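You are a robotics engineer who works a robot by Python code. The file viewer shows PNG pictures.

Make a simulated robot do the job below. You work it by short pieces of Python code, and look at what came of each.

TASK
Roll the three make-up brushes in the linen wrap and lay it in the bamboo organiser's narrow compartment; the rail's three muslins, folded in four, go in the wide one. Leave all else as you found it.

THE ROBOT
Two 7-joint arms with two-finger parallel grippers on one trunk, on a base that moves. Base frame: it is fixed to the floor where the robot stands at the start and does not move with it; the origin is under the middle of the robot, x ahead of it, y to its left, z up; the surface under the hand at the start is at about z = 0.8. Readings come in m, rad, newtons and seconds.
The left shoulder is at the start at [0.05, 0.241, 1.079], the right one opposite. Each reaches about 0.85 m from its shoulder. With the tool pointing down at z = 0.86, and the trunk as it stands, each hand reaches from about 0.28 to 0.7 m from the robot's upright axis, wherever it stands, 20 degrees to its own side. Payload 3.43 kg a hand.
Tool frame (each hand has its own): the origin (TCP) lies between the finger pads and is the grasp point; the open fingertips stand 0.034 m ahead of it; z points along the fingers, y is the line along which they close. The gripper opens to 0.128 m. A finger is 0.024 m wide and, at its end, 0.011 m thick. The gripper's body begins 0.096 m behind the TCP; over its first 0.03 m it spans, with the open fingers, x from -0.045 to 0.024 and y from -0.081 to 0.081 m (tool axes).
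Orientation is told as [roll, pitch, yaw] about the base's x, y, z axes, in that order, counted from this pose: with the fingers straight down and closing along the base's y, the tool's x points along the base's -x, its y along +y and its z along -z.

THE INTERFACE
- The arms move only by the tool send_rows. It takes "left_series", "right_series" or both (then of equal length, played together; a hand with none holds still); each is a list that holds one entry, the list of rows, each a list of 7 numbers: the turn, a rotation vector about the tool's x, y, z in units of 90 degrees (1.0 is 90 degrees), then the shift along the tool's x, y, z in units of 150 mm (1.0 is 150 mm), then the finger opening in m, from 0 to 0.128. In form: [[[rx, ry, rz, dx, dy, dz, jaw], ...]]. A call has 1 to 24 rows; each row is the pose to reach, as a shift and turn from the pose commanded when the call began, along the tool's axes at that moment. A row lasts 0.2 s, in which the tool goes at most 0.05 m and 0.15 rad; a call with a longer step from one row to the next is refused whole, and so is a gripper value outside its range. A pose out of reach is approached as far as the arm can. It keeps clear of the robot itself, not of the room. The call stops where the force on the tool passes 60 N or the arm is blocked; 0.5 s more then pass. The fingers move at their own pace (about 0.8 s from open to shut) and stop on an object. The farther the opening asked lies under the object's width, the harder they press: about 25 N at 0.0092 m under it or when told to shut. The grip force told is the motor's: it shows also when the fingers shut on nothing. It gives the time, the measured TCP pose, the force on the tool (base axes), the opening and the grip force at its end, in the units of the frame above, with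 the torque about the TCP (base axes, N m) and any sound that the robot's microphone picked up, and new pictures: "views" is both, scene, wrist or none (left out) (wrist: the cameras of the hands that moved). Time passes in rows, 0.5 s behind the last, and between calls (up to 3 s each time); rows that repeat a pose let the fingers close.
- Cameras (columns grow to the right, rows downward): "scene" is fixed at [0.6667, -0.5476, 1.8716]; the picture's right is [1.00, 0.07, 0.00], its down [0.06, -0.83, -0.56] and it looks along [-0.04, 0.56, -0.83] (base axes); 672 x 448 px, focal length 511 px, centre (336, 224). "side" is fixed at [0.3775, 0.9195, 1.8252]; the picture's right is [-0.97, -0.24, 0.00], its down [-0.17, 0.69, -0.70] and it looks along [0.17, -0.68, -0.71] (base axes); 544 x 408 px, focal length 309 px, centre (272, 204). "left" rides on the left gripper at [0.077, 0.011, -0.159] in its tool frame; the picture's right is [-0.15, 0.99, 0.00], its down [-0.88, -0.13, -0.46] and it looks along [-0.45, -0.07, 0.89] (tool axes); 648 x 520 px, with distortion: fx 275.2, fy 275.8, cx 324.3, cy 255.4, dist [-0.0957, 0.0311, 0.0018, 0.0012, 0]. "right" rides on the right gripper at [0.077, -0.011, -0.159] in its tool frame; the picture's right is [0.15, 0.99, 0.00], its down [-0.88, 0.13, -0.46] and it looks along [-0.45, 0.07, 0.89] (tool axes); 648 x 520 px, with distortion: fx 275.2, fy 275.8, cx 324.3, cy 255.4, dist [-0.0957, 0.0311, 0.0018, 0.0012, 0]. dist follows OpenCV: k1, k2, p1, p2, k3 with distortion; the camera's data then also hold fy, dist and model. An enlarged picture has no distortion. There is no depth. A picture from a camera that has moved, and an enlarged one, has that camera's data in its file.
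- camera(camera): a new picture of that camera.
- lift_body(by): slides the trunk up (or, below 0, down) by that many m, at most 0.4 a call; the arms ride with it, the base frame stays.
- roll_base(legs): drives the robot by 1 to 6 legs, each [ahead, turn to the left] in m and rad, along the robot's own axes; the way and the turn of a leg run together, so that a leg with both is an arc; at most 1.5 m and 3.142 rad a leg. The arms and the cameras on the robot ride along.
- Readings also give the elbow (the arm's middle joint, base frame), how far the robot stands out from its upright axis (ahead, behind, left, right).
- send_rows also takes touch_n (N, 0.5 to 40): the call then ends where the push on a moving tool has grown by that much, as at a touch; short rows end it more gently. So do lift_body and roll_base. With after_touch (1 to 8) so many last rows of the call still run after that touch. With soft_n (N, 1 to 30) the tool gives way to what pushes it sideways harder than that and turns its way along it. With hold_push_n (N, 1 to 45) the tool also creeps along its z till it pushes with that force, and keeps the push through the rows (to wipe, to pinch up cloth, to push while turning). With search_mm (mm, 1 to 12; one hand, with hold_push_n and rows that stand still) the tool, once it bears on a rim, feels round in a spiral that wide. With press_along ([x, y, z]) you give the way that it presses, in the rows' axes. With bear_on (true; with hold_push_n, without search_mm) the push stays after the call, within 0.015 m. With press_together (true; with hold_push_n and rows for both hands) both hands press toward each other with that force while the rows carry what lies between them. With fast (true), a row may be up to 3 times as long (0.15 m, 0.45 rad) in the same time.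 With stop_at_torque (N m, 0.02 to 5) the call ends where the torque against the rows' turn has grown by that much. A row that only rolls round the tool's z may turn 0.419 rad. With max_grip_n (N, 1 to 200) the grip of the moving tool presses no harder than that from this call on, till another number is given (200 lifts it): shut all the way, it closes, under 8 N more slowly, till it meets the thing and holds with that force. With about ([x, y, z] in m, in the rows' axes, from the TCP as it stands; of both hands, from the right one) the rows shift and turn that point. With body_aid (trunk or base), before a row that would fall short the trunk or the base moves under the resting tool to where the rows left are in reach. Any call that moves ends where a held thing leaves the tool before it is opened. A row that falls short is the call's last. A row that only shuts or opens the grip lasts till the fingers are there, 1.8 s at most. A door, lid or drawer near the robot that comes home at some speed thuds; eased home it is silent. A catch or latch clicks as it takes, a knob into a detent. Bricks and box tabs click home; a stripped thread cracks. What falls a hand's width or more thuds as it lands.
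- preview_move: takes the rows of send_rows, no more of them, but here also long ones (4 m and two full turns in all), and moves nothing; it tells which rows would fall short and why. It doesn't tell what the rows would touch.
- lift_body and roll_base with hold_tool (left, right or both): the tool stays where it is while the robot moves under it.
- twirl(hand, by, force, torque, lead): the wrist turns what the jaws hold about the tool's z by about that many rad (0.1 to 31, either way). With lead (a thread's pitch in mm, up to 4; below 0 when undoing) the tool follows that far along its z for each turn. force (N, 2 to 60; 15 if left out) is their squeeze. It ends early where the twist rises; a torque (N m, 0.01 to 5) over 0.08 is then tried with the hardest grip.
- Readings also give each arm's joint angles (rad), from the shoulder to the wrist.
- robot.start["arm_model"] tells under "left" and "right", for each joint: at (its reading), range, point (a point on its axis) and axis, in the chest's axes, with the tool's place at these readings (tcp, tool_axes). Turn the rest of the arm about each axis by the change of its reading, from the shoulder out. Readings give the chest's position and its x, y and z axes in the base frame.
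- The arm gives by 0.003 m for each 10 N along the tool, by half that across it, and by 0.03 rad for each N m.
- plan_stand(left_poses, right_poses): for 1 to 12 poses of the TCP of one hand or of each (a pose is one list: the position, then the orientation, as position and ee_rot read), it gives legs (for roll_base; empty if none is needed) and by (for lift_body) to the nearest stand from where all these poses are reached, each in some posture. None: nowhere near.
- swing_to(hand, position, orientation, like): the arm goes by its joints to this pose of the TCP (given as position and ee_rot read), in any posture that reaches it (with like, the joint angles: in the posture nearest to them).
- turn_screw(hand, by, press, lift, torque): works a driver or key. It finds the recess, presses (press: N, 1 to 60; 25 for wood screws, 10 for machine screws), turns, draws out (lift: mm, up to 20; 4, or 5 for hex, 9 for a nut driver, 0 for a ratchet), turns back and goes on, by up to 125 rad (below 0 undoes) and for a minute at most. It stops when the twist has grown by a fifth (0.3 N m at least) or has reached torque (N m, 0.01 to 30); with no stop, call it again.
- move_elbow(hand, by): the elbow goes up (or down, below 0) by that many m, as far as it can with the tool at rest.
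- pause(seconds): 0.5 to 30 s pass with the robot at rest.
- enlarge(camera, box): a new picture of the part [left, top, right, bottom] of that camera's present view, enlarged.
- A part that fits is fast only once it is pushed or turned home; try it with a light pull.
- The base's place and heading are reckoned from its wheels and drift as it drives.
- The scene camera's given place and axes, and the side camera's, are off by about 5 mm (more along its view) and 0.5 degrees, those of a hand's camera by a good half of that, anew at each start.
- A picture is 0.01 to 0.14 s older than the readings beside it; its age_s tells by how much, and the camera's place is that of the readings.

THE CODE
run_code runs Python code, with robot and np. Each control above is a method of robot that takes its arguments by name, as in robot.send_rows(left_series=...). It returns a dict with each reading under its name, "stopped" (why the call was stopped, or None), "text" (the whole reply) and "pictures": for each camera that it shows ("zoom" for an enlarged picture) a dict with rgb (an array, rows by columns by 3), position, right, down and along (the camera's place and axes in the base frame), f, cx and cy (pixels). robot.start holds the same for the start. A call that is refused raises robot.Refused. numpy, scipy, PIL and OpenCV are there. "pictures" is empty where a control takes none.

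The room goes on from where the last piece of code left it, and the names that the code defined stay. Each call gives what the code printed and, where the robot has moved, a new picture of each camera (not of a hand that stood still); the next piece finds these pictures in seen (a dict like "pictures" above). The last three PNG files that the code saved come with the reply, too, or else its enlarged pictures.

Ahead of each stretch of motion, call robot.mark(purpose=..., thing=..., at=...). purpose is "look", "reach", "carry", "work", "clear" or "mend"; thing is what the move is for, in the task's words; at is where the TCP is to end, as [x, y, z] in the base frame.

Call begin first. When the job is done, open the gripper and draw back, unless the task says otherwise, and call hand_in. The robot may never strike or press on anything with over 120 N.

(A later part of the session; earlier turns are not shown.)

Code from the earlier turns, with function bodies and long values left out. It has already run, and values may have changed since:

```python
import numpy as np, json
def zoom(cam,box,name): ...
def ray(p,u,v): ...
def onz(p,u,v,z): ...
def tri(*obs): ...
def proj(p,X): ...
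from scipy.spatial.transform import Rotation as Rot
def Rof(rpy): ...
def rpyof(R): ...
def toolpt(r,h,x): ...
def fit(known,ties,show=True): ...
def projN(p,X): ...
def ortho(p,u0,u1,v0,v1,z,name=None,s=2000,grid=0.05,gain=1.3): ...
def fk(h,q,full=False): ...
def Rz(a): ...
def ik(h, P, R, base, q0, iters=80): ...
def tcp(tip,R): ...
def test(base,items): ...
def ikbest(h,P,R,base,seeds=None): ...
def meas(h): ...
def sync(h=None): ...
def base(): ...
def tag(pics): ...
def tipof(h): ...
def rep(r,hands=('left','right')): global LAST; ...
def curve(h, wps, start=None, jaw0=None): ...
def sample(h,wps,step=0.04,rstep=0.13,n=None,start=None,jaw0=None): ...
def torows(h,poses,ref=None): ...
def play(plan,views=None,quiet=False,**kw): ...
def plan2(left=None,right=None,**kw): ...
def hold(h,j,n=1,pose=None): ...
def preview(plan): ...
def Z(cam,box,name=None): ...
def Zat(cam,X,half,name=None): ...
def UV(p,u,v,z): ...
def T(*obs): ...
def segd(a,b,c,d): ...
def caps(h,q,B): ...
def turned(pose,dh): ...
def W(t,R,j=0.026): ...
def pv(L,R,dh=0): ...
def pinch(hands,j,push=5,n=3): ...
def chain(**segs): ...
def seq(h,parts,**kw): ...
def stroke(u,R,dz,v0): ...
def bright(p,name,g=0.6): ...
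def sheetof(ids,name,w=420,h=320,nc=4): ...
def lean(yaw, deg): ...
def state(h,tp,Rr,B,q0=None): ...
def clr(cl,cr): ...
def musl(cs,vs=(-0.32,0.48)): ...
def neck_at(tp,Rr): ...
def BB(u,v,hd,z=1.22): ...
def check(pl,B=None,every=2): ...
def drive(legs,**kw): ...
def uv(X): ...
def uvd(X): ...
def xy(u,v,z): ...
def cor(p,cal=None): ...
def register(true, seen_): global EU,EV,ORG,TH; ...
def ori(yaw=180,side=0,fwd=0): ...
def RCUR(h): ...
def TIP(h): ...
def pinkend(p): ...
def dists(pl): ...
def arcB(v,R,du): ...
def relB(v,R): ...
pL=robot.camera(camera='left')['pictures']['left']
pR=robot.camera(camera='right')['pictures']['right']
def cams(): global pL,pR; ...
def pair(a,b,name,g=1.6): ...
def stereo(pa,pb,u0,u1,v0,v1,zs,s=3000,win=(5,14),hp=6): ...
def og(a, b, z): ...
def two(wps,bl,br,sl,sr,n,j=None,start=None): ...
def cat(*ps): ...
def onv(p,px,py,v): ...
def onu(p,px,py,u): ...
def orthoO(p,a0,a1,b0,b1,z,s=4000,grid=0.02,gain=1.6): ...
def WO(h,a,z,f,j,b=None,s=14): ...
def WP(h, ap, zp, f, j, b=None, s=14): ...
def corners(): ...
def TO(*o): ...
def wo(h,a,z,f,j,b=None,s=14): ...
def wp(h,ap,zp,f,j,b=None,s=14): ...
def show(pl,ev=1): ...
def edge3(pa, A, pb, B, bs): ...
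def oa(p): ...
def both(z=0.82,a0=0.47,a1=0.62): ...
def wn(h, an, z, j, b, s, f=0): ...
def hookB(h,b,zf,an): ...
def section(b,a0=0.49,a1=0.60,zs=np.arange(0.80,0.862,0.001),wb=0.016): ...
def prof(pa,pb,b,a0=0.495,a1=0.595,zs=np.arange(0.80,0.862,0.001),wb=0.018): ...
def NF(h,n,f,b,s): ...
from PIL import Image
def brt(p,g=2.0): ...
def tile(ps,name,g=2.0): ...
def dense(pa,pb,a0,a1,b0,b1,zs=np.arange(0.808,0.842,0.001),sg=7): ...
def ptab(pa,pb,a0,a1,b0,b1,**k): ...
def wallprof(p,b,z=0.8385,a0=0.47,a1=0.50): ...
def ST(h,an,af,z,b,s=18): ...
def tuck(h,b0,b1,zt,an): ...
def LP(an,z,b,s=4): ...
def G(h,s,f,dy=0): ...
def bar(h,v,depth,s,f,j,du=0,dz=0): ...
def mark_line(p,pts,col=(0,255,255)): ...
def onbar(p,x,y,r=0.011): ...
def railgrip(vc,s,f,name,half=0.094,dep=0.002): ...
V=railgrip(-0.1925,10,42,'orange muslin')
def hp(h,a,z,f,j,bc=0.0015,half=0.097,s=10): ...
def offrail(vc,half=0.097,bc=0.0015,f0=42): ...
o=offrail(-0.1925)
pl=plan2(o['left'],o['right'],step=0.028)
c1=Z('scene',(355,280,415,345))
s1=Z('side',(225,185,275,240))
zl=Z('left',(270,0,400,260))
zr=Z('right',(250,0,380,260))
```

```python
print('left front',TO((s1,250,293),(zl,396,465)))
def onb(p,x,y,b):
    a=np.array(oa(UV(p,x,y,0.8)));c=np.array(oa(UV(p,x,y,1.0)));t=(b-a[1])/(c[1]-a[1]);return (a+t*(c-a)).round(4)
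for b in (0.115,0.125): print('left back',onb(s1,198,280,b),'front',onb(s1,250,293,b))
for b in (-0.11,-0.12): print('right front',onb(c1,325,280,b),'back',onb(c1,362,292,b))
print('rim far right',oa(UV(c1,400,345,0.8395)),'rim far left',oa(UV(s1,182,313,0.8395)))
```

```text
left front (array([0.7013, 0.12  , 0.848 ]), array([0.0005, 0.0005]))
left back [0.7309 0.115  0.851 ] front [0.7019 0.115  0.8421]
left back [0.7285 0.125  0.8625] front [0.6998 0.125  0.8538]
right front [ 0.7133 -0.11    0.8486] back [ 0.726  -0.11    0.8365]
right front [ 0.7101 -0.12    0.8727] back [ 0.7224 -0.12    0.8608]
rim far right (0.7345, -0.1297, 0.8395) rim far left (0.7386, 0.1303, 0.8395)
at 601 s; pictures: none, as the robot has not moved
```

```python
def laystrip(h,first,bc=0.0015,half=0.097,zend=0.815,aend=0.613):
    w=[hp(h,a,z,f,0.0,bc,half) for a,z,f in first+[(0.722,0.912,24),(0.685,0.878,23),(0.648,0.842,22),(aend+0.012,zend+0.006,20.5),(aend,zend,20)]]
    return w
fs=[(0.748,0.953,24),(0.762,0.940,24),(0.753,0.927,24)]
pl=plan2(laystrip('left',fs),laystrip('right',fs),step=0.016);check(pl,every=1);show({'left':pl['left']})
robot.mark(purpose='carry',thing='orange muslin',at=[float(x) for x in pl['right'][-1][0]])
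r=play(pl);cams()
Image.fromarray(np.vstack([orthoO(p,0.56,0.75,-0.14,0.14,0.81,s=3000,gain=1.8) for p in (pL,pR)])).save('b.png')
```

```text
N 17 clr 0.047 musl 0.018 0.008 err 0.000 0.000 margin 0.44 0.55 {'left': [1.08, 0.85, -1.55, 2.07, -2.32, 1.16, -0.15], 'right': [1.26, 0.54, -1.74, 1.94, -2.31, 1.19, -0.02]}
left (0.722 0.099 0.955|0.000) (0.738 0.099 0.954|0.000) (0.753 0.099 0.951|0.000) (0.762 0.099 0.939|0.000) (0.753 0.099 0.927|0.000) (0.739 0.099 0.919|0.000) (0.724 0.099 0.913|0.000) (0.712 0.099 0.904|0.000) (0.700 0.099 0.893|0.000) (0.689 0.099 0.882|0.000) (0.678 0.099 0.871|0.000) (0.666 0.099 0.860|0.000) (0.655 0.099 0.849|0.000) (0.644 0.099 0.838|0.000) (0.632 0.099 0.827|0.000) (0.619 0.099 0.818|0.000) (0.613 0.099 0.815|0.000)
t 605.1 stopped None
  left tip [0.6055 0.033  0.8139] rot [-19.3  11.4  99.7] F [1.4, -1.4, 1.5] w 0.0025 g 25.1 q [ 1.16  0.85 -1.65  2.07 -2.31  1.12 -0.11]
  right tip [ 0.6229 -0.1599  0.8137] rot [ 21.    8.6 -80.6] F [2.5, -2.7, -1.0] w 0.0026 g 25.0 q [ 1.33  0.53 -1.82  1.94 -2.3   1.14  0.03]
   ["left joints allow a turn about the tool's z of: [3.491, -4.014]", "right joints allow a turn about the tool's z of: [3.665, -3.665]"]
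at 605 s; pictures: scene, right, left, side, b.png
```

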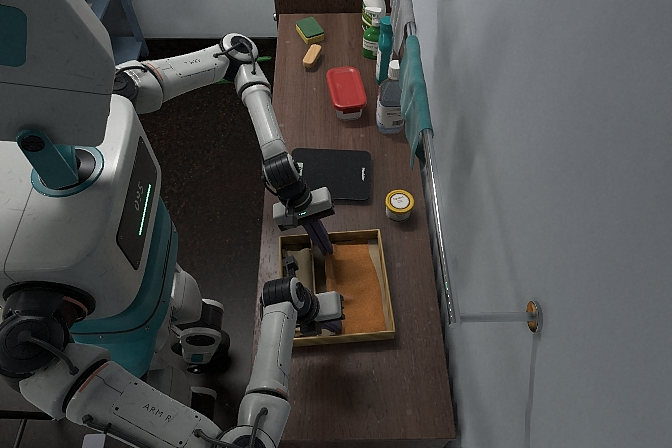

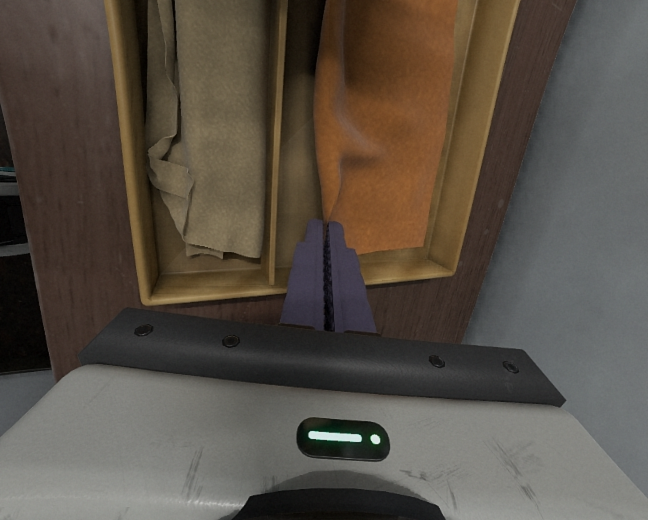

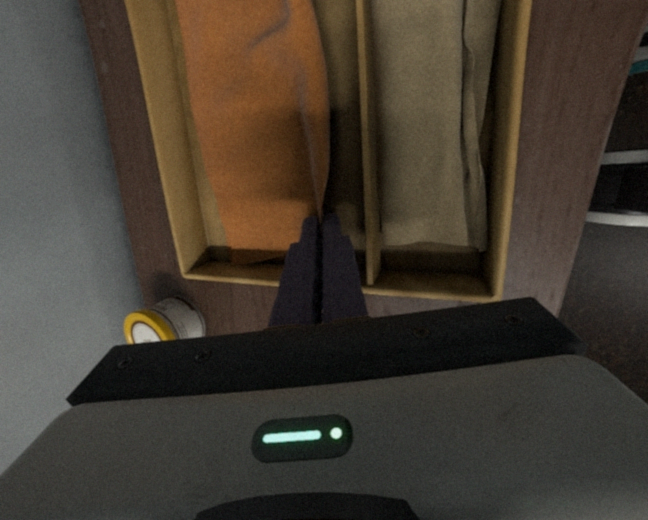

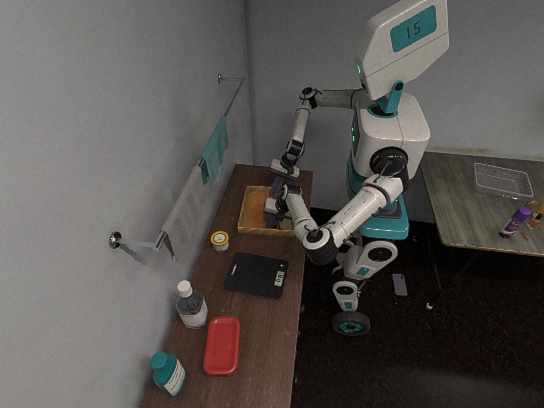

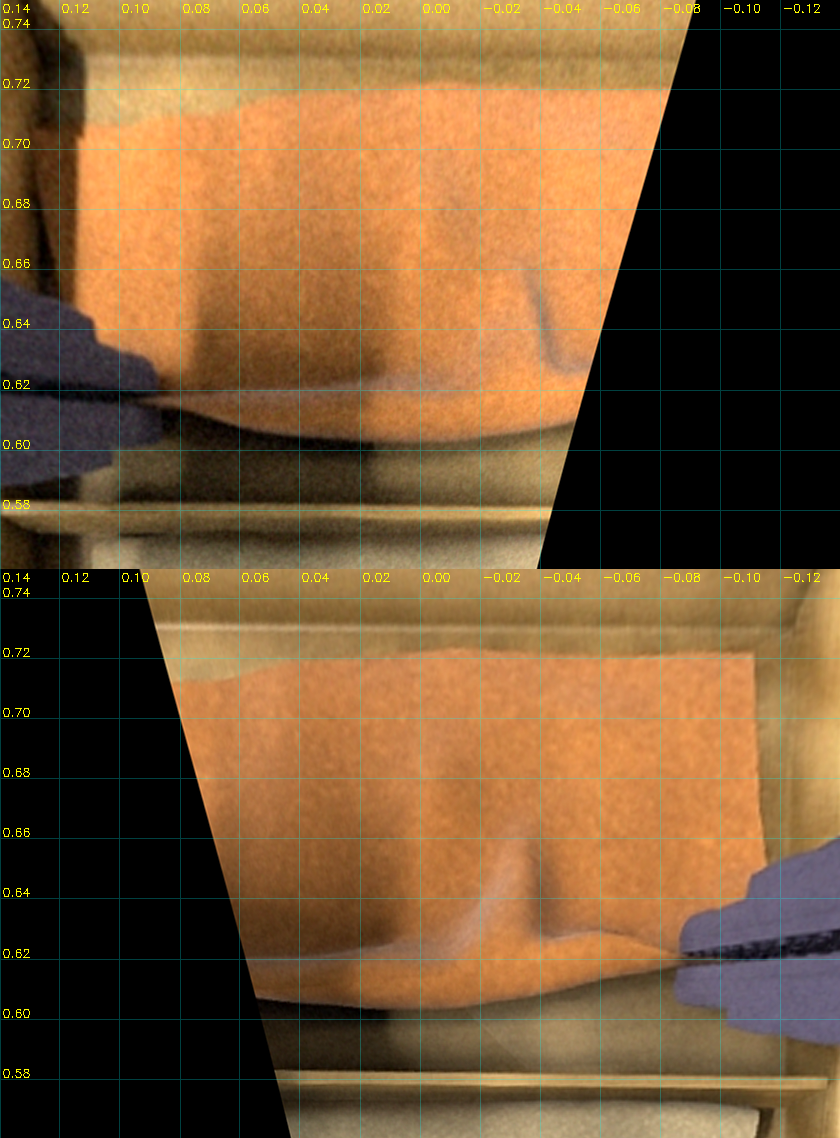

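```python
def TD(h,a,b,z,j,f,s=0): # tandem: closing along b; left far (camera far), right near (camera to the robot)
    R=Rot.from_rotvec([0,0,np.radians(4.5)]).as_matrix()@ori(180 if h=='left' else 0,s,f)
    return (og(a,b,z),R,j)
for aN,aF,fN,fF in ((0.61,0.708,20,0),(0.61,0.708,18,-3),(0.612,0.706,20,-3),(0.612,0.706,24,2),(0.615,0.705,22,-3)):
    for b,z,df in ((0.005,0.808,0),(0.005,0.93,8),(-0.15,0.95,8),(-0.15,0.95,14)):
        print(aN,aF,fN,fF,b,z,df,end=' ');check({'left':[W(*TD('left',aF,b,z,0.03,fF+df))]*3,'right':[W(*TD('right',aN,b,z,0.03,fN+df))]*3},every=1)
```

```text
0.61 0.708 20 0 0.005 0.808 0 N 3 clr 0.021 musl 0.035 0.156 err 0.000 0.000 margin 0.56 0.47 {'left': [1.36, 0.16, -1.69, 1.05, -1.68, 1.33, 0.97], 'right': [1.4, 0.07, -1.9, 1.65, -2.14, 1.27, -1.44]}
0.61 0.708 20 0 0.005 0.93 8 N 3 clr 0.020 musl -0.010 0.151 err 0.000 0.000 margin 0.60 0.47 {'left': [1.63, 0.27, -1.73, 1.38, -1.61, 1.38, 1.17], 'right': [1.74, 0.07, -1.88, 1.88, -1.99, 1.34, -1.28]}
0.61 0.708 20 0 -0.15 0.95 8 N 3 clr 0.020 musl -0.022 0.134 err 0.000 0.000 margin 0.14 0.29 {'left': [1.62, -0.26, -1.68, 0.78, -1.58, 1.45, 1.1], 'right': [1.69, 0.64, -1.81, 2.22, -2.09, 1.38, -1.52]}
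0.61 0.708 20 0 -0.15 0.95 14 N 3 clr 0.019 musl -0.022 0.153 err 0.000 0.000 margin 0.20 0.21 {'left': [1.63, -0.2, -1.71, 0.97, -1.67, 1.4, 1.24], 'right': [1.68, 0.63, -1.86, 2.3, -2.26, 1.41, -1.41]}
0.61 0.708 18 -3 0.005 0.808 0 N 3 clr 0.024 musl 0.032 0.156 err 0.000 0.000 margin 0.52 0.47 {'left': [1.35, 0.12, -1.68, 0.95, -1.63, 1.37, 0.9], 'right': [1.4, 0.07, -1.89, 1.62, -2.1, 1.27, -1.48]}
0.61 0.708 18 -3 0.005 0.93 8 N 3 clr 0.023 musl -0.010 0.145 err 0.000 0.000 margin 0.58 0.47 {'left': [1.63, 0.25, -1.73, 1.31, -1.56, 1.41, 1.11], 'right': [1.74, 0.07, -1.87, 1.86, -1.95, 1.34, -1.32]}
0.61 0.708 18 -3 -0.15 0.95 8 N 3 clr 0.023 musl -0.022 0.128 err 0.000 0.000 margin 0.10 0.32 {'left': [1.6, -0.31, -1.66, 0.65, -1.55, 1.49, 1.01], 'right': [1.7, 0.63, -1.8, 2.2, -2.04, 1.37, -1.55]}
0.61 0.708 18 -3 -0.15 0.95 14 N 3 clr 0.022 musl -0.022 0.147 err 0.000 0.000 margin 0.17 0.24 {'left': [1.62, -0.23, -1.69, 0.88, -1.62, 1.43, 1.17], 'right': [1.68, 0.64, -1.84, 2.28, -2.2, 1.4, -1.45]}
0.612 0.706 20 -3 0.005 0.808 0 N 3 clr 0.026 musl 0.032 0.156 err 0.000 0.000 margin 0.53 0.46 {'left': [1.35, 0.13, -1.68, 0.97, -1.63, 1.37, 0.91], 'right': [1.4, 0.07, -1.9, 1.64, -2.14, 1.27, -1.44]}
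0.612 0.706 20 -3 0.005 0.93 8 N 3 clr 0.026 musl -0.010 0.150 err 0.000 0.000 margin 0.58 0.47 {'left': [1.63, 0.25, -1.73, 1.32, -1.56, 1.41, 1.12], 'right': [1.74, 0.07, -1.88, 1.87, -1.99, 1.34, -1.28]}
0.612 0.706 20 -3 -0.15 0.95 8 N 3 clr 0.026 musl -0.022 0.133 err 0.000 0.000 margin 0.10 0.30 {'left': [1.61, -0.3, -1.66, 0.67, -1.55, 1.49, 1.03], 'right': [1.69, 0.64, -1.81, 2.22, -2.09, 1.38, -1.52]}
0.612 0.706 20 -3 -0.15 0.95 14 N 3 clr 0.024 musl -0.022 0.151 err 0.000 0.000 margin 0.18 0.22 {'left': [1.63, -0.22, -1.69, 0.89, -1.62, 1.43, 1.18], 'right': [1.68, 0.63, -1.86, 2.29, -2.26, 1.41, -1.42]}
0.612 0.706 24 2 0.005 0.808 0 N 3 clr 0.023 musl 0.039 0.155 err 0.000 0.000 margin 0.59 0.46 {'left': [1.36, 0.18, -1.7, 1.12, -1.72, 1.31, 1.03], 'right': [1.41, 0.06, -1.94, 1.69, -2.23, 1.28, -1.35]}
0.612 0.706 24 2 0.005 0.93 8 N 3 clr 0.021 musl -0.010 0.154 err 0.000 0.000 margin 0.61 0.45 {'left': [1.64, 0.29, -1.74, 1.44, -1.65, 1.37, 1.22], 'right': [1.75, 0.05, -1.92, 1.92, -2.07, 1.36, -1.2]}
0.612 0.706 24 2 -0.15 0.95 8 N 3 clr 0.021 musl -0.022 0.145 err 0.000 0.000 margin 0.17 0.24 {'left': [1.62, -0.23, -1.69, 0.86, -1.61, 1.43, 1.16], 'right': [1.68, 0.64, -1.84, 2.27, -2.2, 1.39, -1.45]}
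0.612 0.706 24 2 -0.15 0.95 14 N 3 clr 0.020 musl -0.022 0.164 err 0.000 0.000 margin 0.22 0.18 {'left': [1.64, -0.19, -1.72, 1.03, -1.7, 1.39, 1.3], 'right': [1.67, 0.63, -1.89, 2.34, -2.37, 1.43, -1.35]}
0.615 0.705 22 -3 0.005 0.808 0 N 3 clr 0.028 musl 0.032 0.156 err 0.000 0.000 margin 0.53 0.46 {'left': [1.35, 0.13, -1.68, 0.97, -1.63, 1.37, 0.91], 'right': [1.4, 0.06, -1.92, 1.66, -2.18, 1.27, -1.41]}
0.615 0.705 22 -3 0.005 0.93 8 N 3 clr 0.028 musl -0.010 0.153 err 0.000 0.000 margin 0.58 0.46 {'left': [1.63, 0.25, -1.73, 1.33, -1.56, 1.41, 1.12], 'right': [1.74, 0.06, -1.9, 1.89, -2.03, 1.35, -1.25]}
0.615 0.705 22 -3 -0.15 0.95 8 N 3 clr 0.028 musl -0.022 0.136 err 0.000 0.000 margin 0.11 0.28 {'left': [1.61, -0.3, -1.66, 0.68, -1.54, 1.49, 1.03], 'right': [1.69, 0.64, -1.82, 2.23, -2.14, 1.38, -1.5]}
0.615 0.705 22 -3 -0.15 0.95 14 N 3 clr 0.027 musl -0.022 0.155 err 0.000 0.000 margin 0.18 0.21 {'left': [1.63, -0.22, -1.69, 0.9, -1.62, 1.42, 1.19], 'right': [1.67, 0.63, -1.87, 2.31, -2.31, 1.41, -1.39]}
at 605 s; pictures: none, as the robot has not moved
```

```python
MV=(-0.035,0.48)
def release(h,bc=0.0015,half=0.097,a=0.613,z=0.815,f=20):
    return [W(*hp(h,a,z+0.001,f,0.013,bc,half)),W(*hp(h,a,z+0.003,f,0.014,bc,half)),W(*hp(h,a-0.003,z+0.009,f,0.014,bc,half)),W(*hp(h,a-0.008,z+0.016,f,0.014,bc,half)),W(*hp(h,a-0.014,z+0.028,f,0.016,bc,half))]
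def totandem(rel,bm,aN=0.611,aF=0.707,z=0.855,j=0.032,n=17):
    pl={}
    RL=lambda y,s,f:ori(y,s,f)
    wl=[(og(0.625,0.097,0.872),ori(112,9,15),0.022),(og(0.685,0.062,0.878),ori(150,5,4),0.03),TD('left',aF,bm,z,j,-1)]
    wr=[(og(0.598,-0.095,0.872),ori(-68,-9,20),0.022),(og(0.595,-0.055,0.878),ori(-30,-5,20),0.03),TD('right',aN,bm,z,j,19)]
    for h,w in (('left',wl),('right',wr)):
        pl[h]=rel[h]+sample(h,w,n=n,start=rel[h][-1][:2],jaw0=rel[h][-1][2])
    return pl
pl=totandem({h:release(h) for h in ('left','right')},0.005);check(pl,every=1)
print(max(Rot.from_matrix(a[1].T@b[1]).magnitude() for h in pl for a,b in zip(pl[h][:-1],pl[h][1:])));preview(pl)
```

```text
N 22 clr 0.014 musl -0.008 0.157 err 0.000 0.000 margin 0.34 0.44 {'left': [1.46, 0.18, -1.71, 1.1, -1.59, 1.39, 0.98], 'right': [1.52, 0.08, -1.87, 1.7, -2.01, 1.3, -1.45]}
0.1016456096964036
every row is in reach
at 605 s; pictures: scene, side
```

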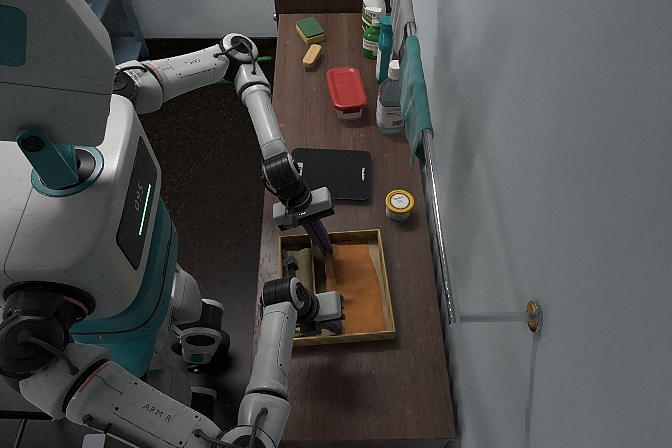

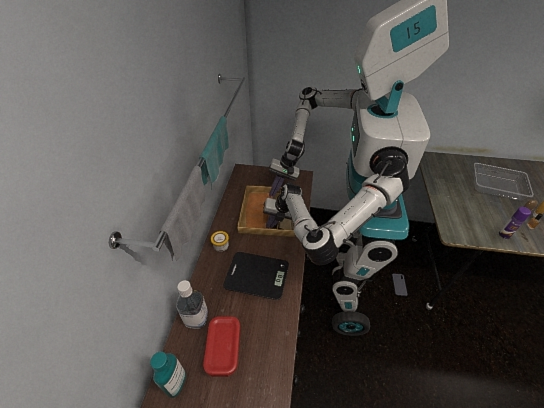

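```python
def totandem(rel,bm,aN=0.611,aF=0.707,z=0.85,j=0.032,n=15,fF=3,fN=22):
    pl={}
    wl=[(og(0.625,0.097,0.868),ori(112,9,16),0.022),(og(0.682,0.062,0.868),ori(150,5,8),0.03),TD('left',aF,bm,z,j,fF)]
    wr=[(og(0.596,-0.095,0.868),ori(-68,-9,21),0.022),(og(0.592,-0.055,0.870),ori(-30,-5,23),0.03),TD('right',aN,bm,z,j,fN)]
    for h,w in (('left',wl),('right',wr)):
        pl[h]=rel[h]+sample(h,w,n=n,start=rel[h][-1][:2],jaw0=rel[h][-1][2])
    return pl
pl=totandem({h:release(h) for h in ('left','right')},0.005);check(pl,every=1)
robot.mark(purpose='reach',thing='orange muslin',at=[float(x) for x in pl['right'][-1][0]])
r=play(pl);cams()
def topv(ps,z=0.81,name='b.png',a0=0.56,a1=0.75): Image.fromarray(np.vstack([orthoO(p,a0,a1,-0.14,0.14,z,s=3000,gain=1.8) for p in ps])).save(name)
topv((pL,pR))
```

```text
N 20 clr 0.012 musl 0.010 0.169 err 0.000 0.000 margin 0.34 0.43 {'left': [1.45, 0.21, -1.71, 1.21, -1.67, 1.35, 1.07], 'right': [1.51, 0.07, -1.9, 1.73, -2.08, 1.3, -1.39]}
t 614.2 stopped None
  left tip [ 0.7064 -0.0529  0.8493] rot [  -0.1    2.7 -170. ] F [-0.2, -1.0, 1.2] w 0.0305 g 0.0 q [ 1.28  0.21 -1.43  1.19 -1.91  1.51  1.02]
  right tip [ 0.6127 -0.0604  0.8489] rot [  0.1 -22.3   9.4] F [2.4, -2.2, -1.1] w 0.0325 g 0.1 q [ 1.63  0.02 -2.02  1.72 -2.    1.18 -1.32]
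   ["left joints allow a turn about the tool's z of: [4.014, -2.269]", "right joints allow a turn about the tool's z of: [5.061, -1.745]"]
at 614 s; pictures: scene, right, left, side, b.png
```

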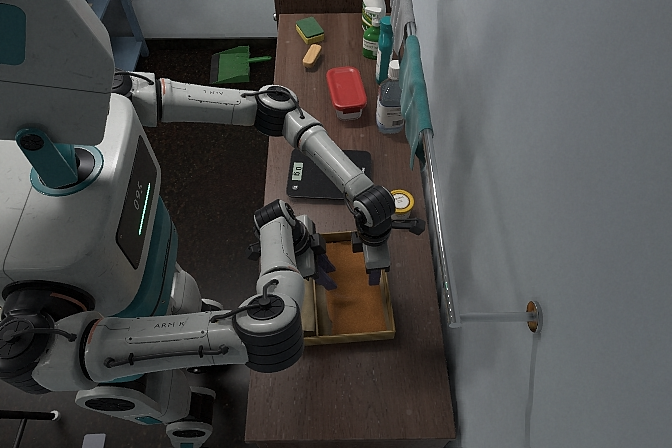

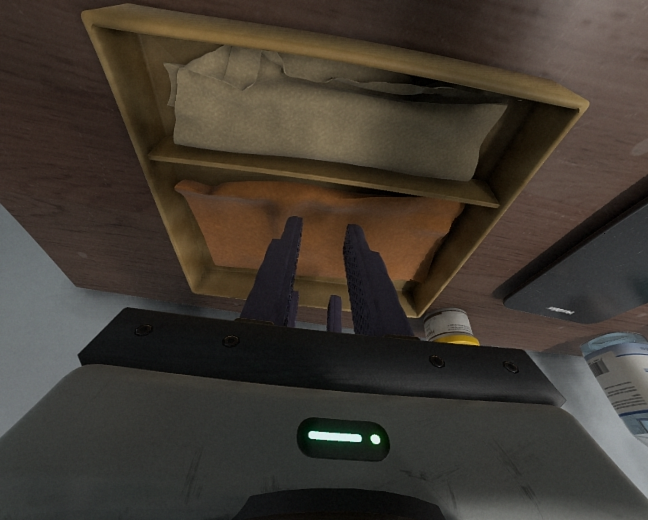

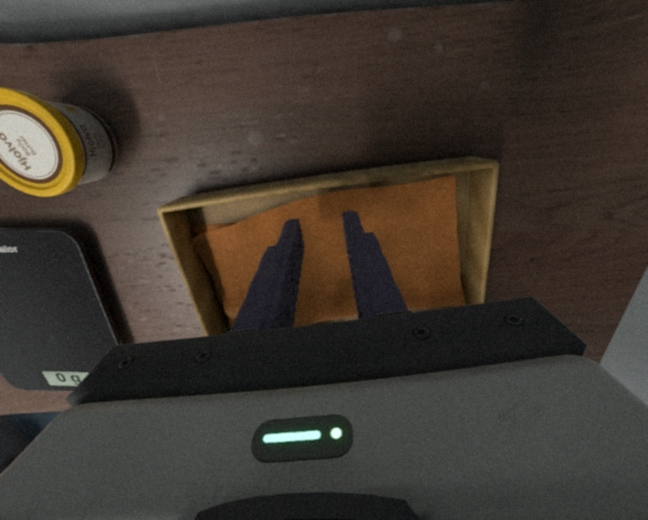

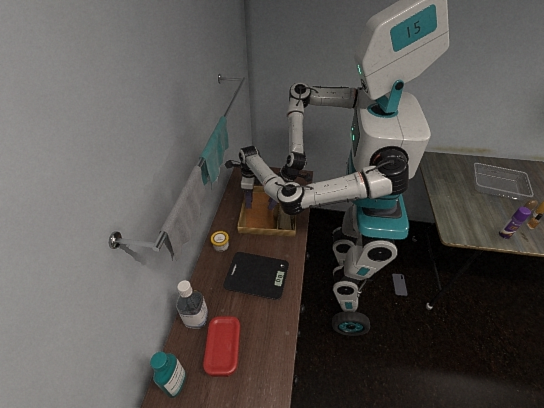

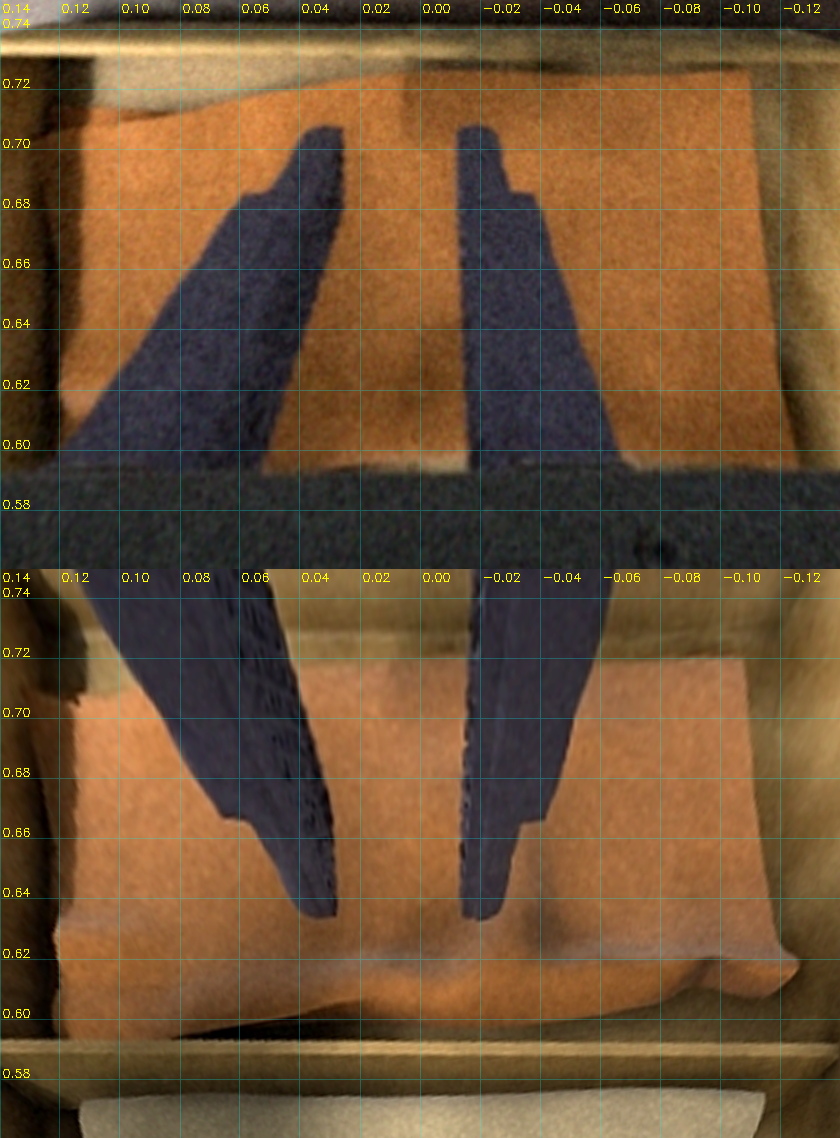

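```python
J=0.032
pl={'left':sample('left',[TD('left',0.705,0.008,0.8125,J,2)],n=4),'right':sample('right',[TD('right',0.609,0.000,0.818,J,21)],n=4)}
check(pl,every=1)
robot.mark(purpose='reach',thing='orange muslin',at=[float(x) for x in pl['right'][-1][0]])
r=play(pl);r=pinch(['left','right'],J,push=5,n=3)
for h in ('left','right'):
    P,R=meas(h);print(h,np.round(oa(uv(P+0.034*R[:,2])),4))
cams();c1=Z('scene',(300,220,410,350));zl=Z('left',(180,150,500,330));tile([c1,zl],'e1.png',1.7)
```

```text
N 4 clr 0.015 musl 0.015 0.173 err 0.000 0.000 margin 0.60 0.47 {'left': [1.36, 0.2, -1.7, 1.14, -1.72, 1.31, 1.03], 'right': [1.43, 0.08, -1.91, 1.69, -2.15, 1.28, -1.41]}
t 615.6 stopped None
  left tip [ 0.7045 -0.05    0.8116] rot [  -0.1    2.4 -170.1] F [0.2, -0.5, 0.7] w 0.0305 g 0.0 q [ 1.22  0.2  -1.46  1.14 -1.94  1.45  1.  ]
  right tip [ 0.6114 -0.0657  0.8168] rot [  0.1 -21.6   9.5] F [1.9, -0.7, 0.6] w 0.0295 g 0.0 q [ 1.57  0.02 -2.07  1.69 -2.05  1.14 -1.31]
   ["left joints allow a turn about the tool's z of: [4.014, -2.094]", "right joints allow a turn about the tool's z of: [5.061, -1.745]"]
t 618.2 stopped None
  left tip [ 0.7051 -0.0504  0.808 ] rot [   0.2    2.3 -170.1] F [0.9, 0.0, 4.7] w 0.0026 g 25.2 q [ 1.22  0.19 -1.46  1.13 -1.94  1.44  0.99]
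  right tip [ 0.6147 -0.0634  0.8108] rot [  0.2 -21.6   9.8] F [1.0, -0.4, 6.3] w 0.0 g 19.2 q [ 1.55  0.01 -2.07  1.66 -2.06  1.13 -1.33]
   ['left_mean force: [0.38, 0.19, 3.93]', 'right_mean force: [1.81, -0.89, 3.62]', "left joints allow a turn about the tool's z of: [4.014, -2.094]", "right joints allow a turn about the tool's z of: [5.061, -1.745]"]
  resync left [ 0.0012 -0.0008 -0.0045]
  resync right [ 0.0055  0.0019 -0.0073]
left [0.7062 0.0069 0.808 ]
right [0.6151 0.001  0.8108]
at 618 s; pictures: scene, right, left, side, e1.png
```

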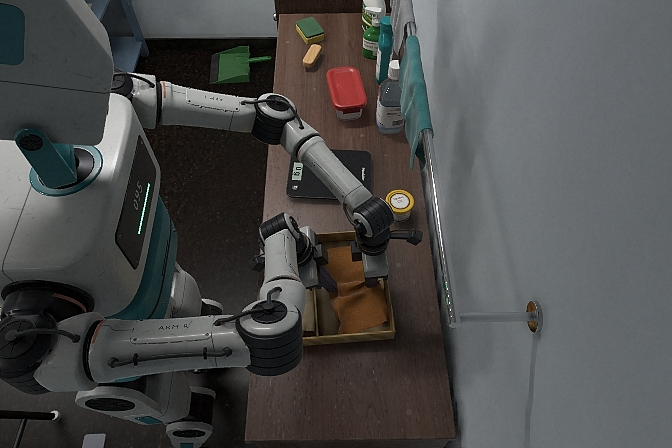

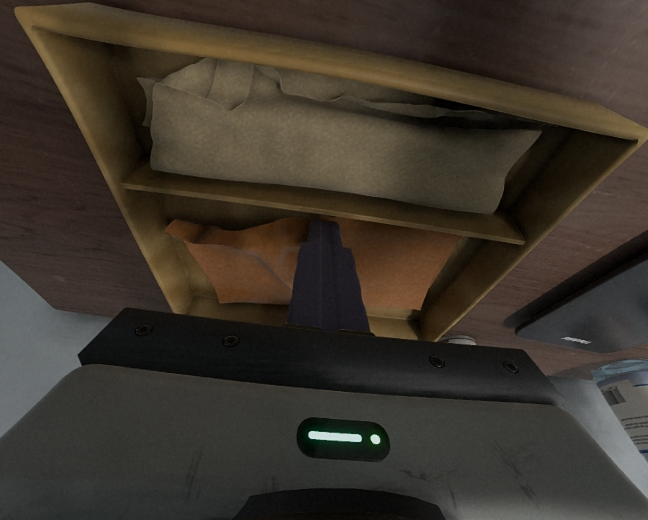

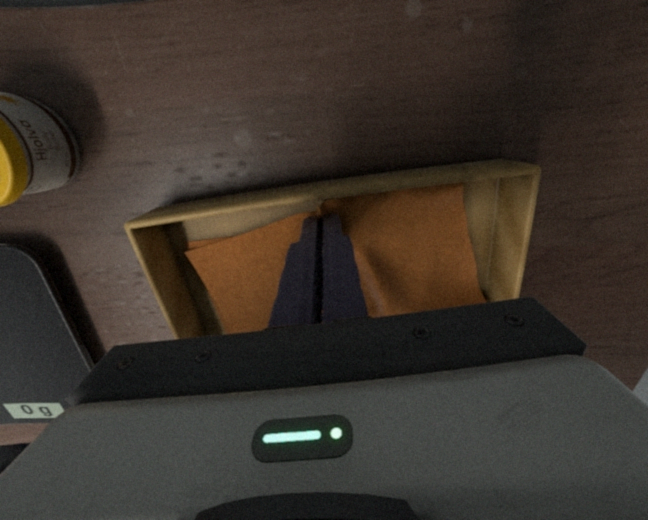

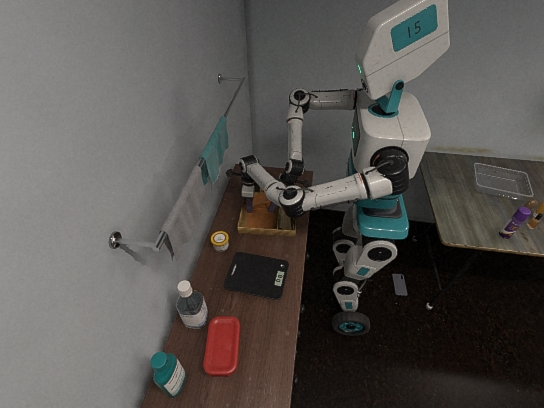

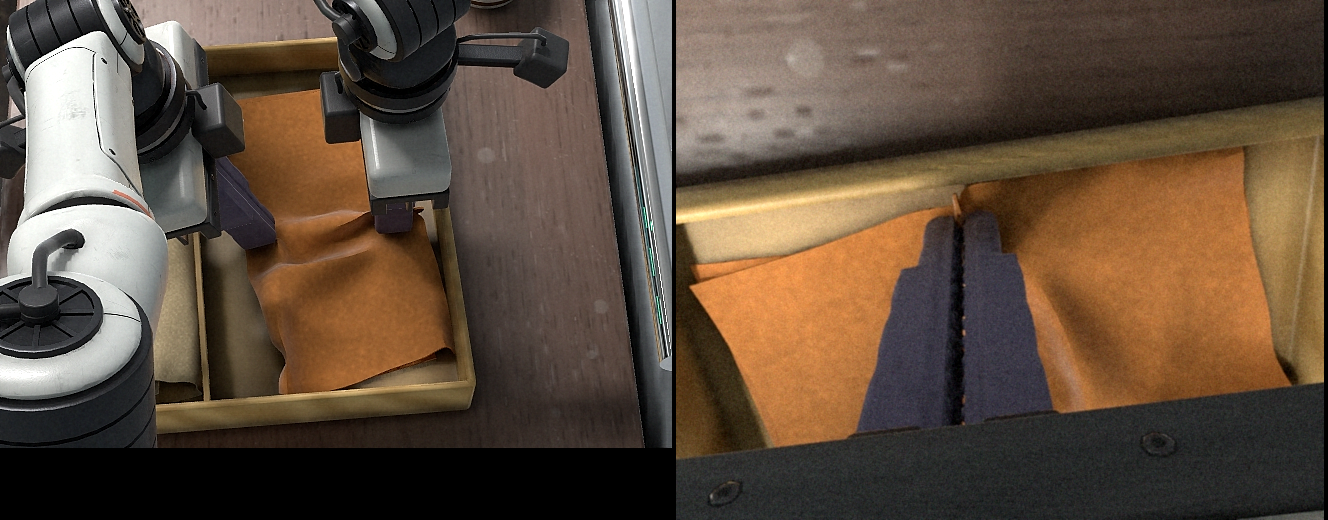

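```python
zl=Z('left',(290,185,355,237));c1=Z('scene',(355,265,405,345));zl2=Z('left',(175,215,255,290));zl3=Z('left',(420,165,500,310))
tile([zl,c1],'e1.png',2.0);tile([zl2,zl3],'e2.png',2.0)
c2=Z('scene',(305,225,405,345));topv((pL,c2),0.808)
```

```text
at 618 s; pictures: e1.png, e2.png, b.png
```

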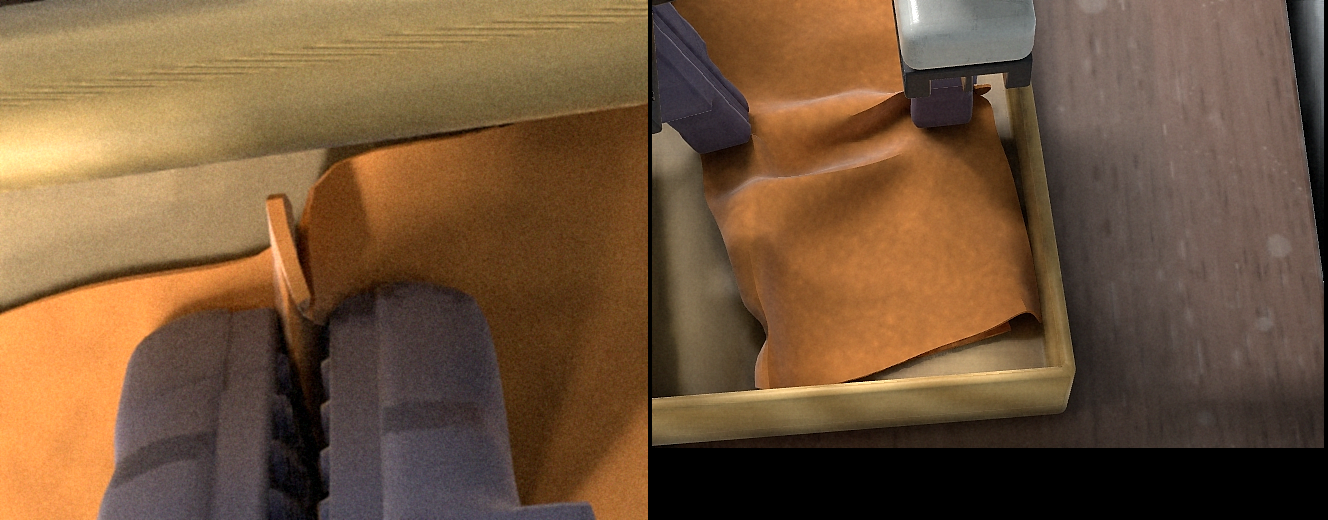

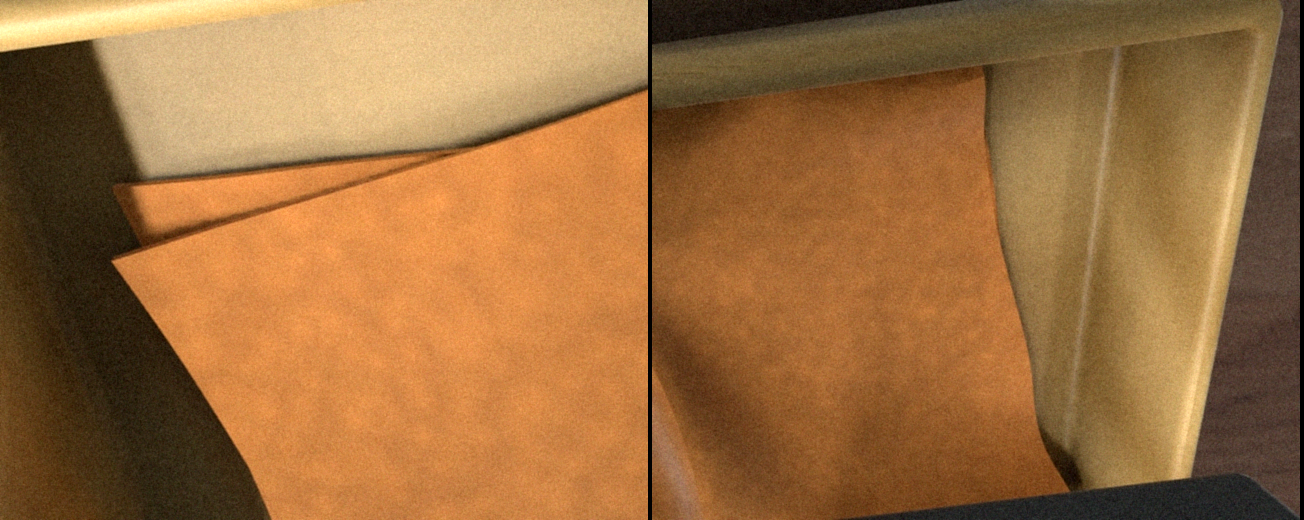

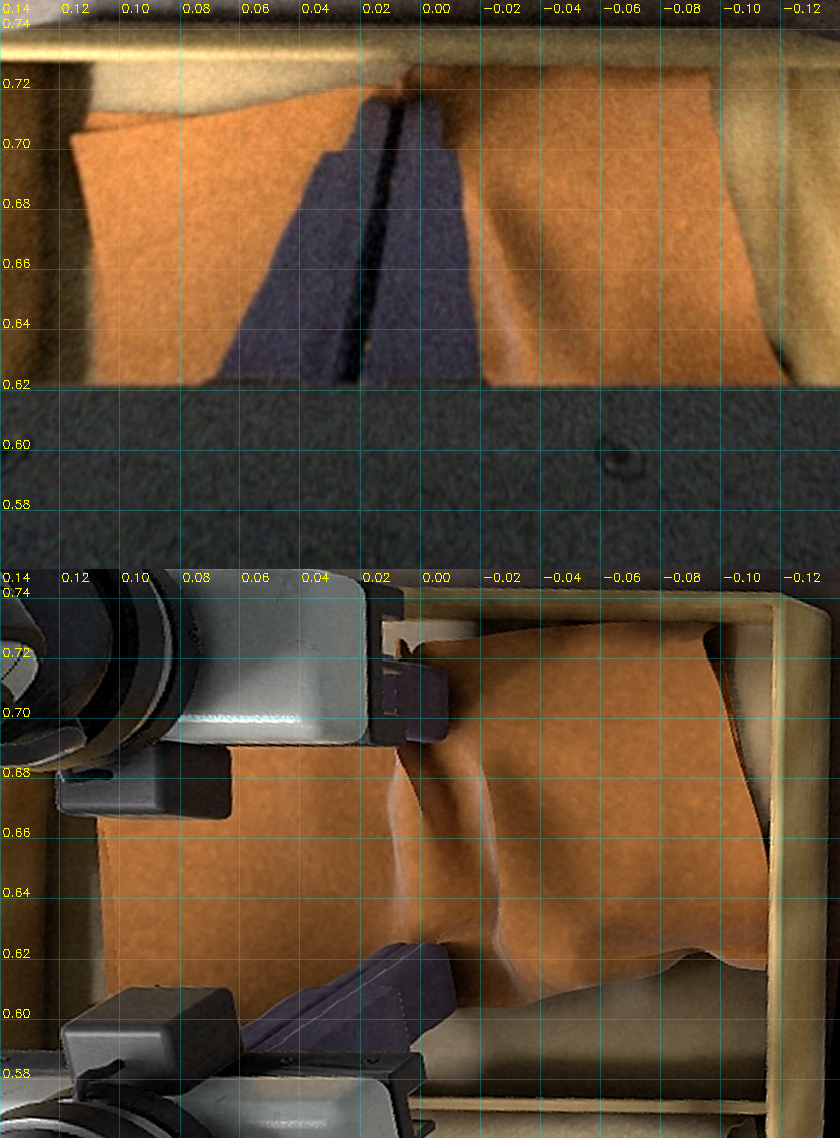

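```python
J=0.034
pr=[W(*TD('right',0.613,0.0,0.817,0.012,21)),W(*TD('right',0.614,-0.003,0.826,0.028,19)),W(*TD('right',0.618,-0.007,0.830,J,16.5)),W(*TD('right',0.621,-0.008,0.829,J,15))]
pl={'right':pr};check(pl,every=1);preview(pl)
robot.mark(purpose='mend',thing='orange muslin',at=[float(x) for x in pr[-1][0]])
r=play(pl);cams();c2=Z('scene',(305,225,405,345));zr=Z('right',(150,170,500,330));tile([c2,zr],'e1.png',1.8);topv((c2,),0.808)
```

```text
N 4 clr -0.008 musl 0.043 0.149 err 0.000 0.000 margin 0.59 0.48 {'left': [1.35, 0.19, -1.7, 1.12, -1.73, 1.3, 1.02], 'right': [1.44, 0.11, -1.85, 1.6, -1.98, 1.27, -1.59]}
every row is in reach
t 619.6 stopped None
  right tip [ 0.6207 -0.0731  0.8284] rot [  0.1 -14.8   9.5] F [1.5, -0.3, -0.9] w 0.0341 g 0.1 q [ 1.58  0.06 -2.01  1.6  -1.86  1.13 -1.52]
   ["right joints allow a turn about the tool's z of: [2.443, -1.396]"]
at 620 s; pictures: scene, right, side, e1.png, b.png
```

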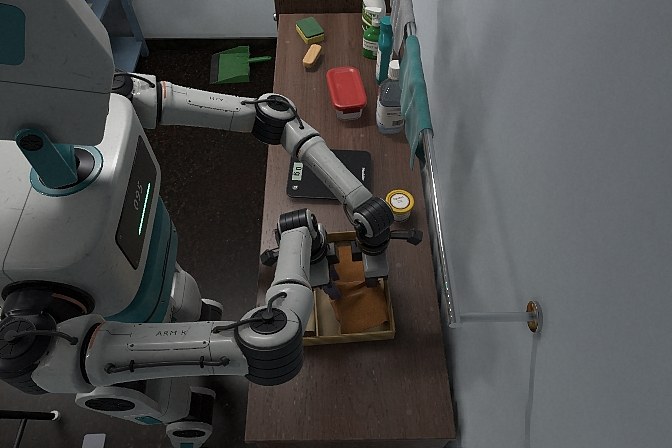

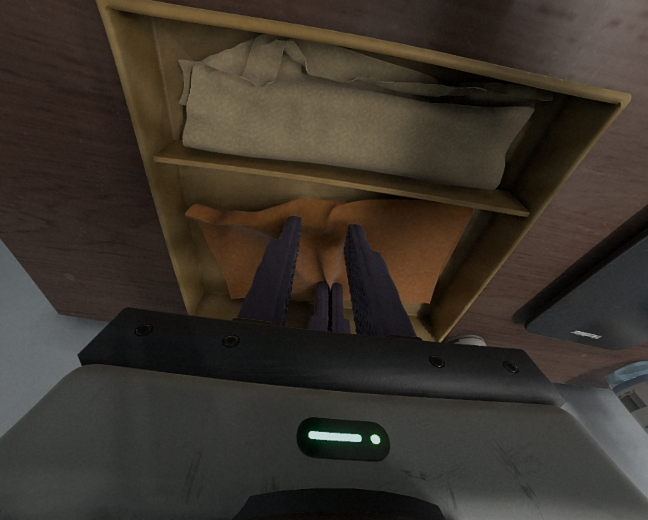

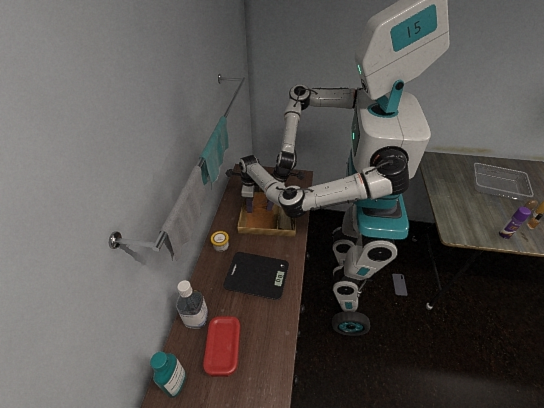

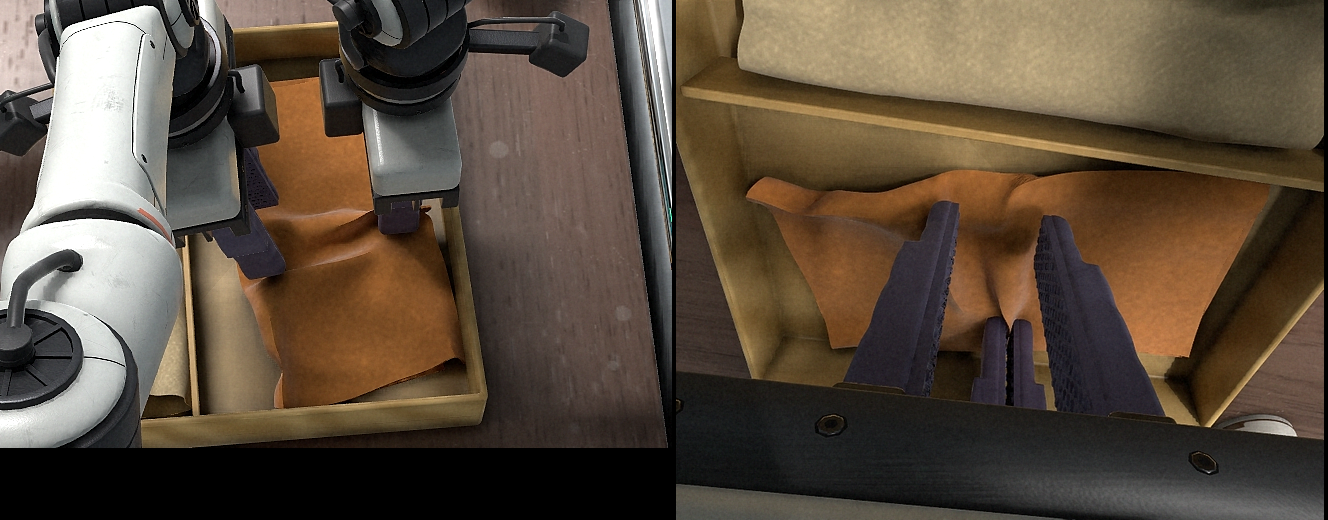

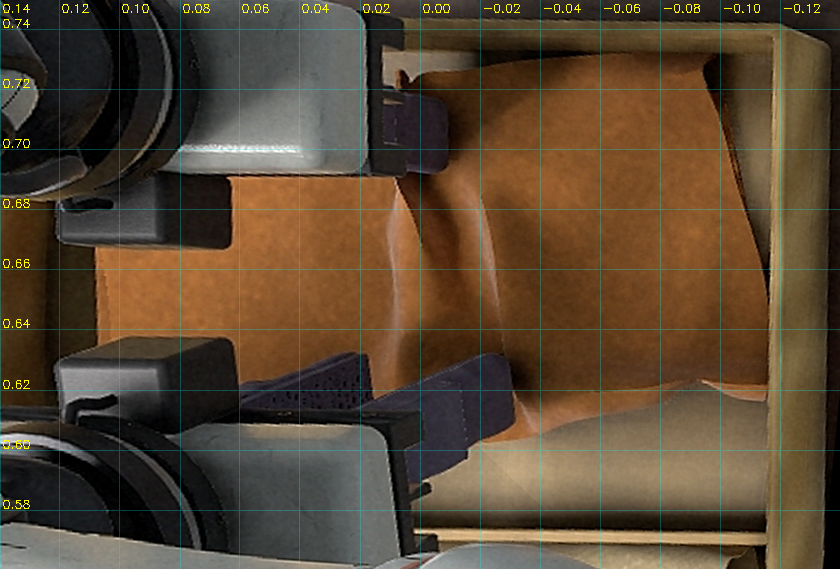

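```python
robot.mark(purpose='reach',thing='orange muslin',at=[float(x) for x in W(*TD('right',0.621,-0.007,0.811,J,15))[0]])
r=play({'right':[W(*TD('right',0.620,-0.007,z,J,14)) for z in (0.821,0.815)]});r=pinch(['right'],J,push=5,n=3)
P,R=meas('right');print(np.round(oa(uv(P+0.034*R[:,2])),4))
cams();c2=Z('scene',(305,225,405,345));zr=Z('right',(150,170,500,330));tile([c2,zr],'e1.png',1.8)
```

```text
t 620.6 stopped None
  right tip [ 0.6192 -0.0727  0.8142] rot [ -0.3 -13.8   9.6] F [1.5, -0.5, -0.8] w 0.0341 g 0.1 q [ 1.55  0.05 -2.02  1.57 -1.86  1.12 -1.54]
   ["right joints allow a turn about the tool's z of: [2.793, -1.396]"]
t 623.2 stopped None
  right tip [ 0.6223 -0.0719  0.8096] rot [  0.3 -13.9   9.7] F [1.5, -0.7, 7.1] w 0.0022 g 23.6 q [ 1.54  0.05 -2.02  1.56 -1.87  1.1  -1.55]
   ['left_mean force: [0.9, 0.05, 5.06]', 'right_mean force: [1.47, -0.28, 3.73]', "right joints allow a turn about the tool's z of: [2.793, -1.396]"]
  resync right [ 0.0022 -0.0009 -0.0054]
[ 0.6219 -0.0081  0.8096]
at 623 s; pictures: scene, right, side, e1.png
```

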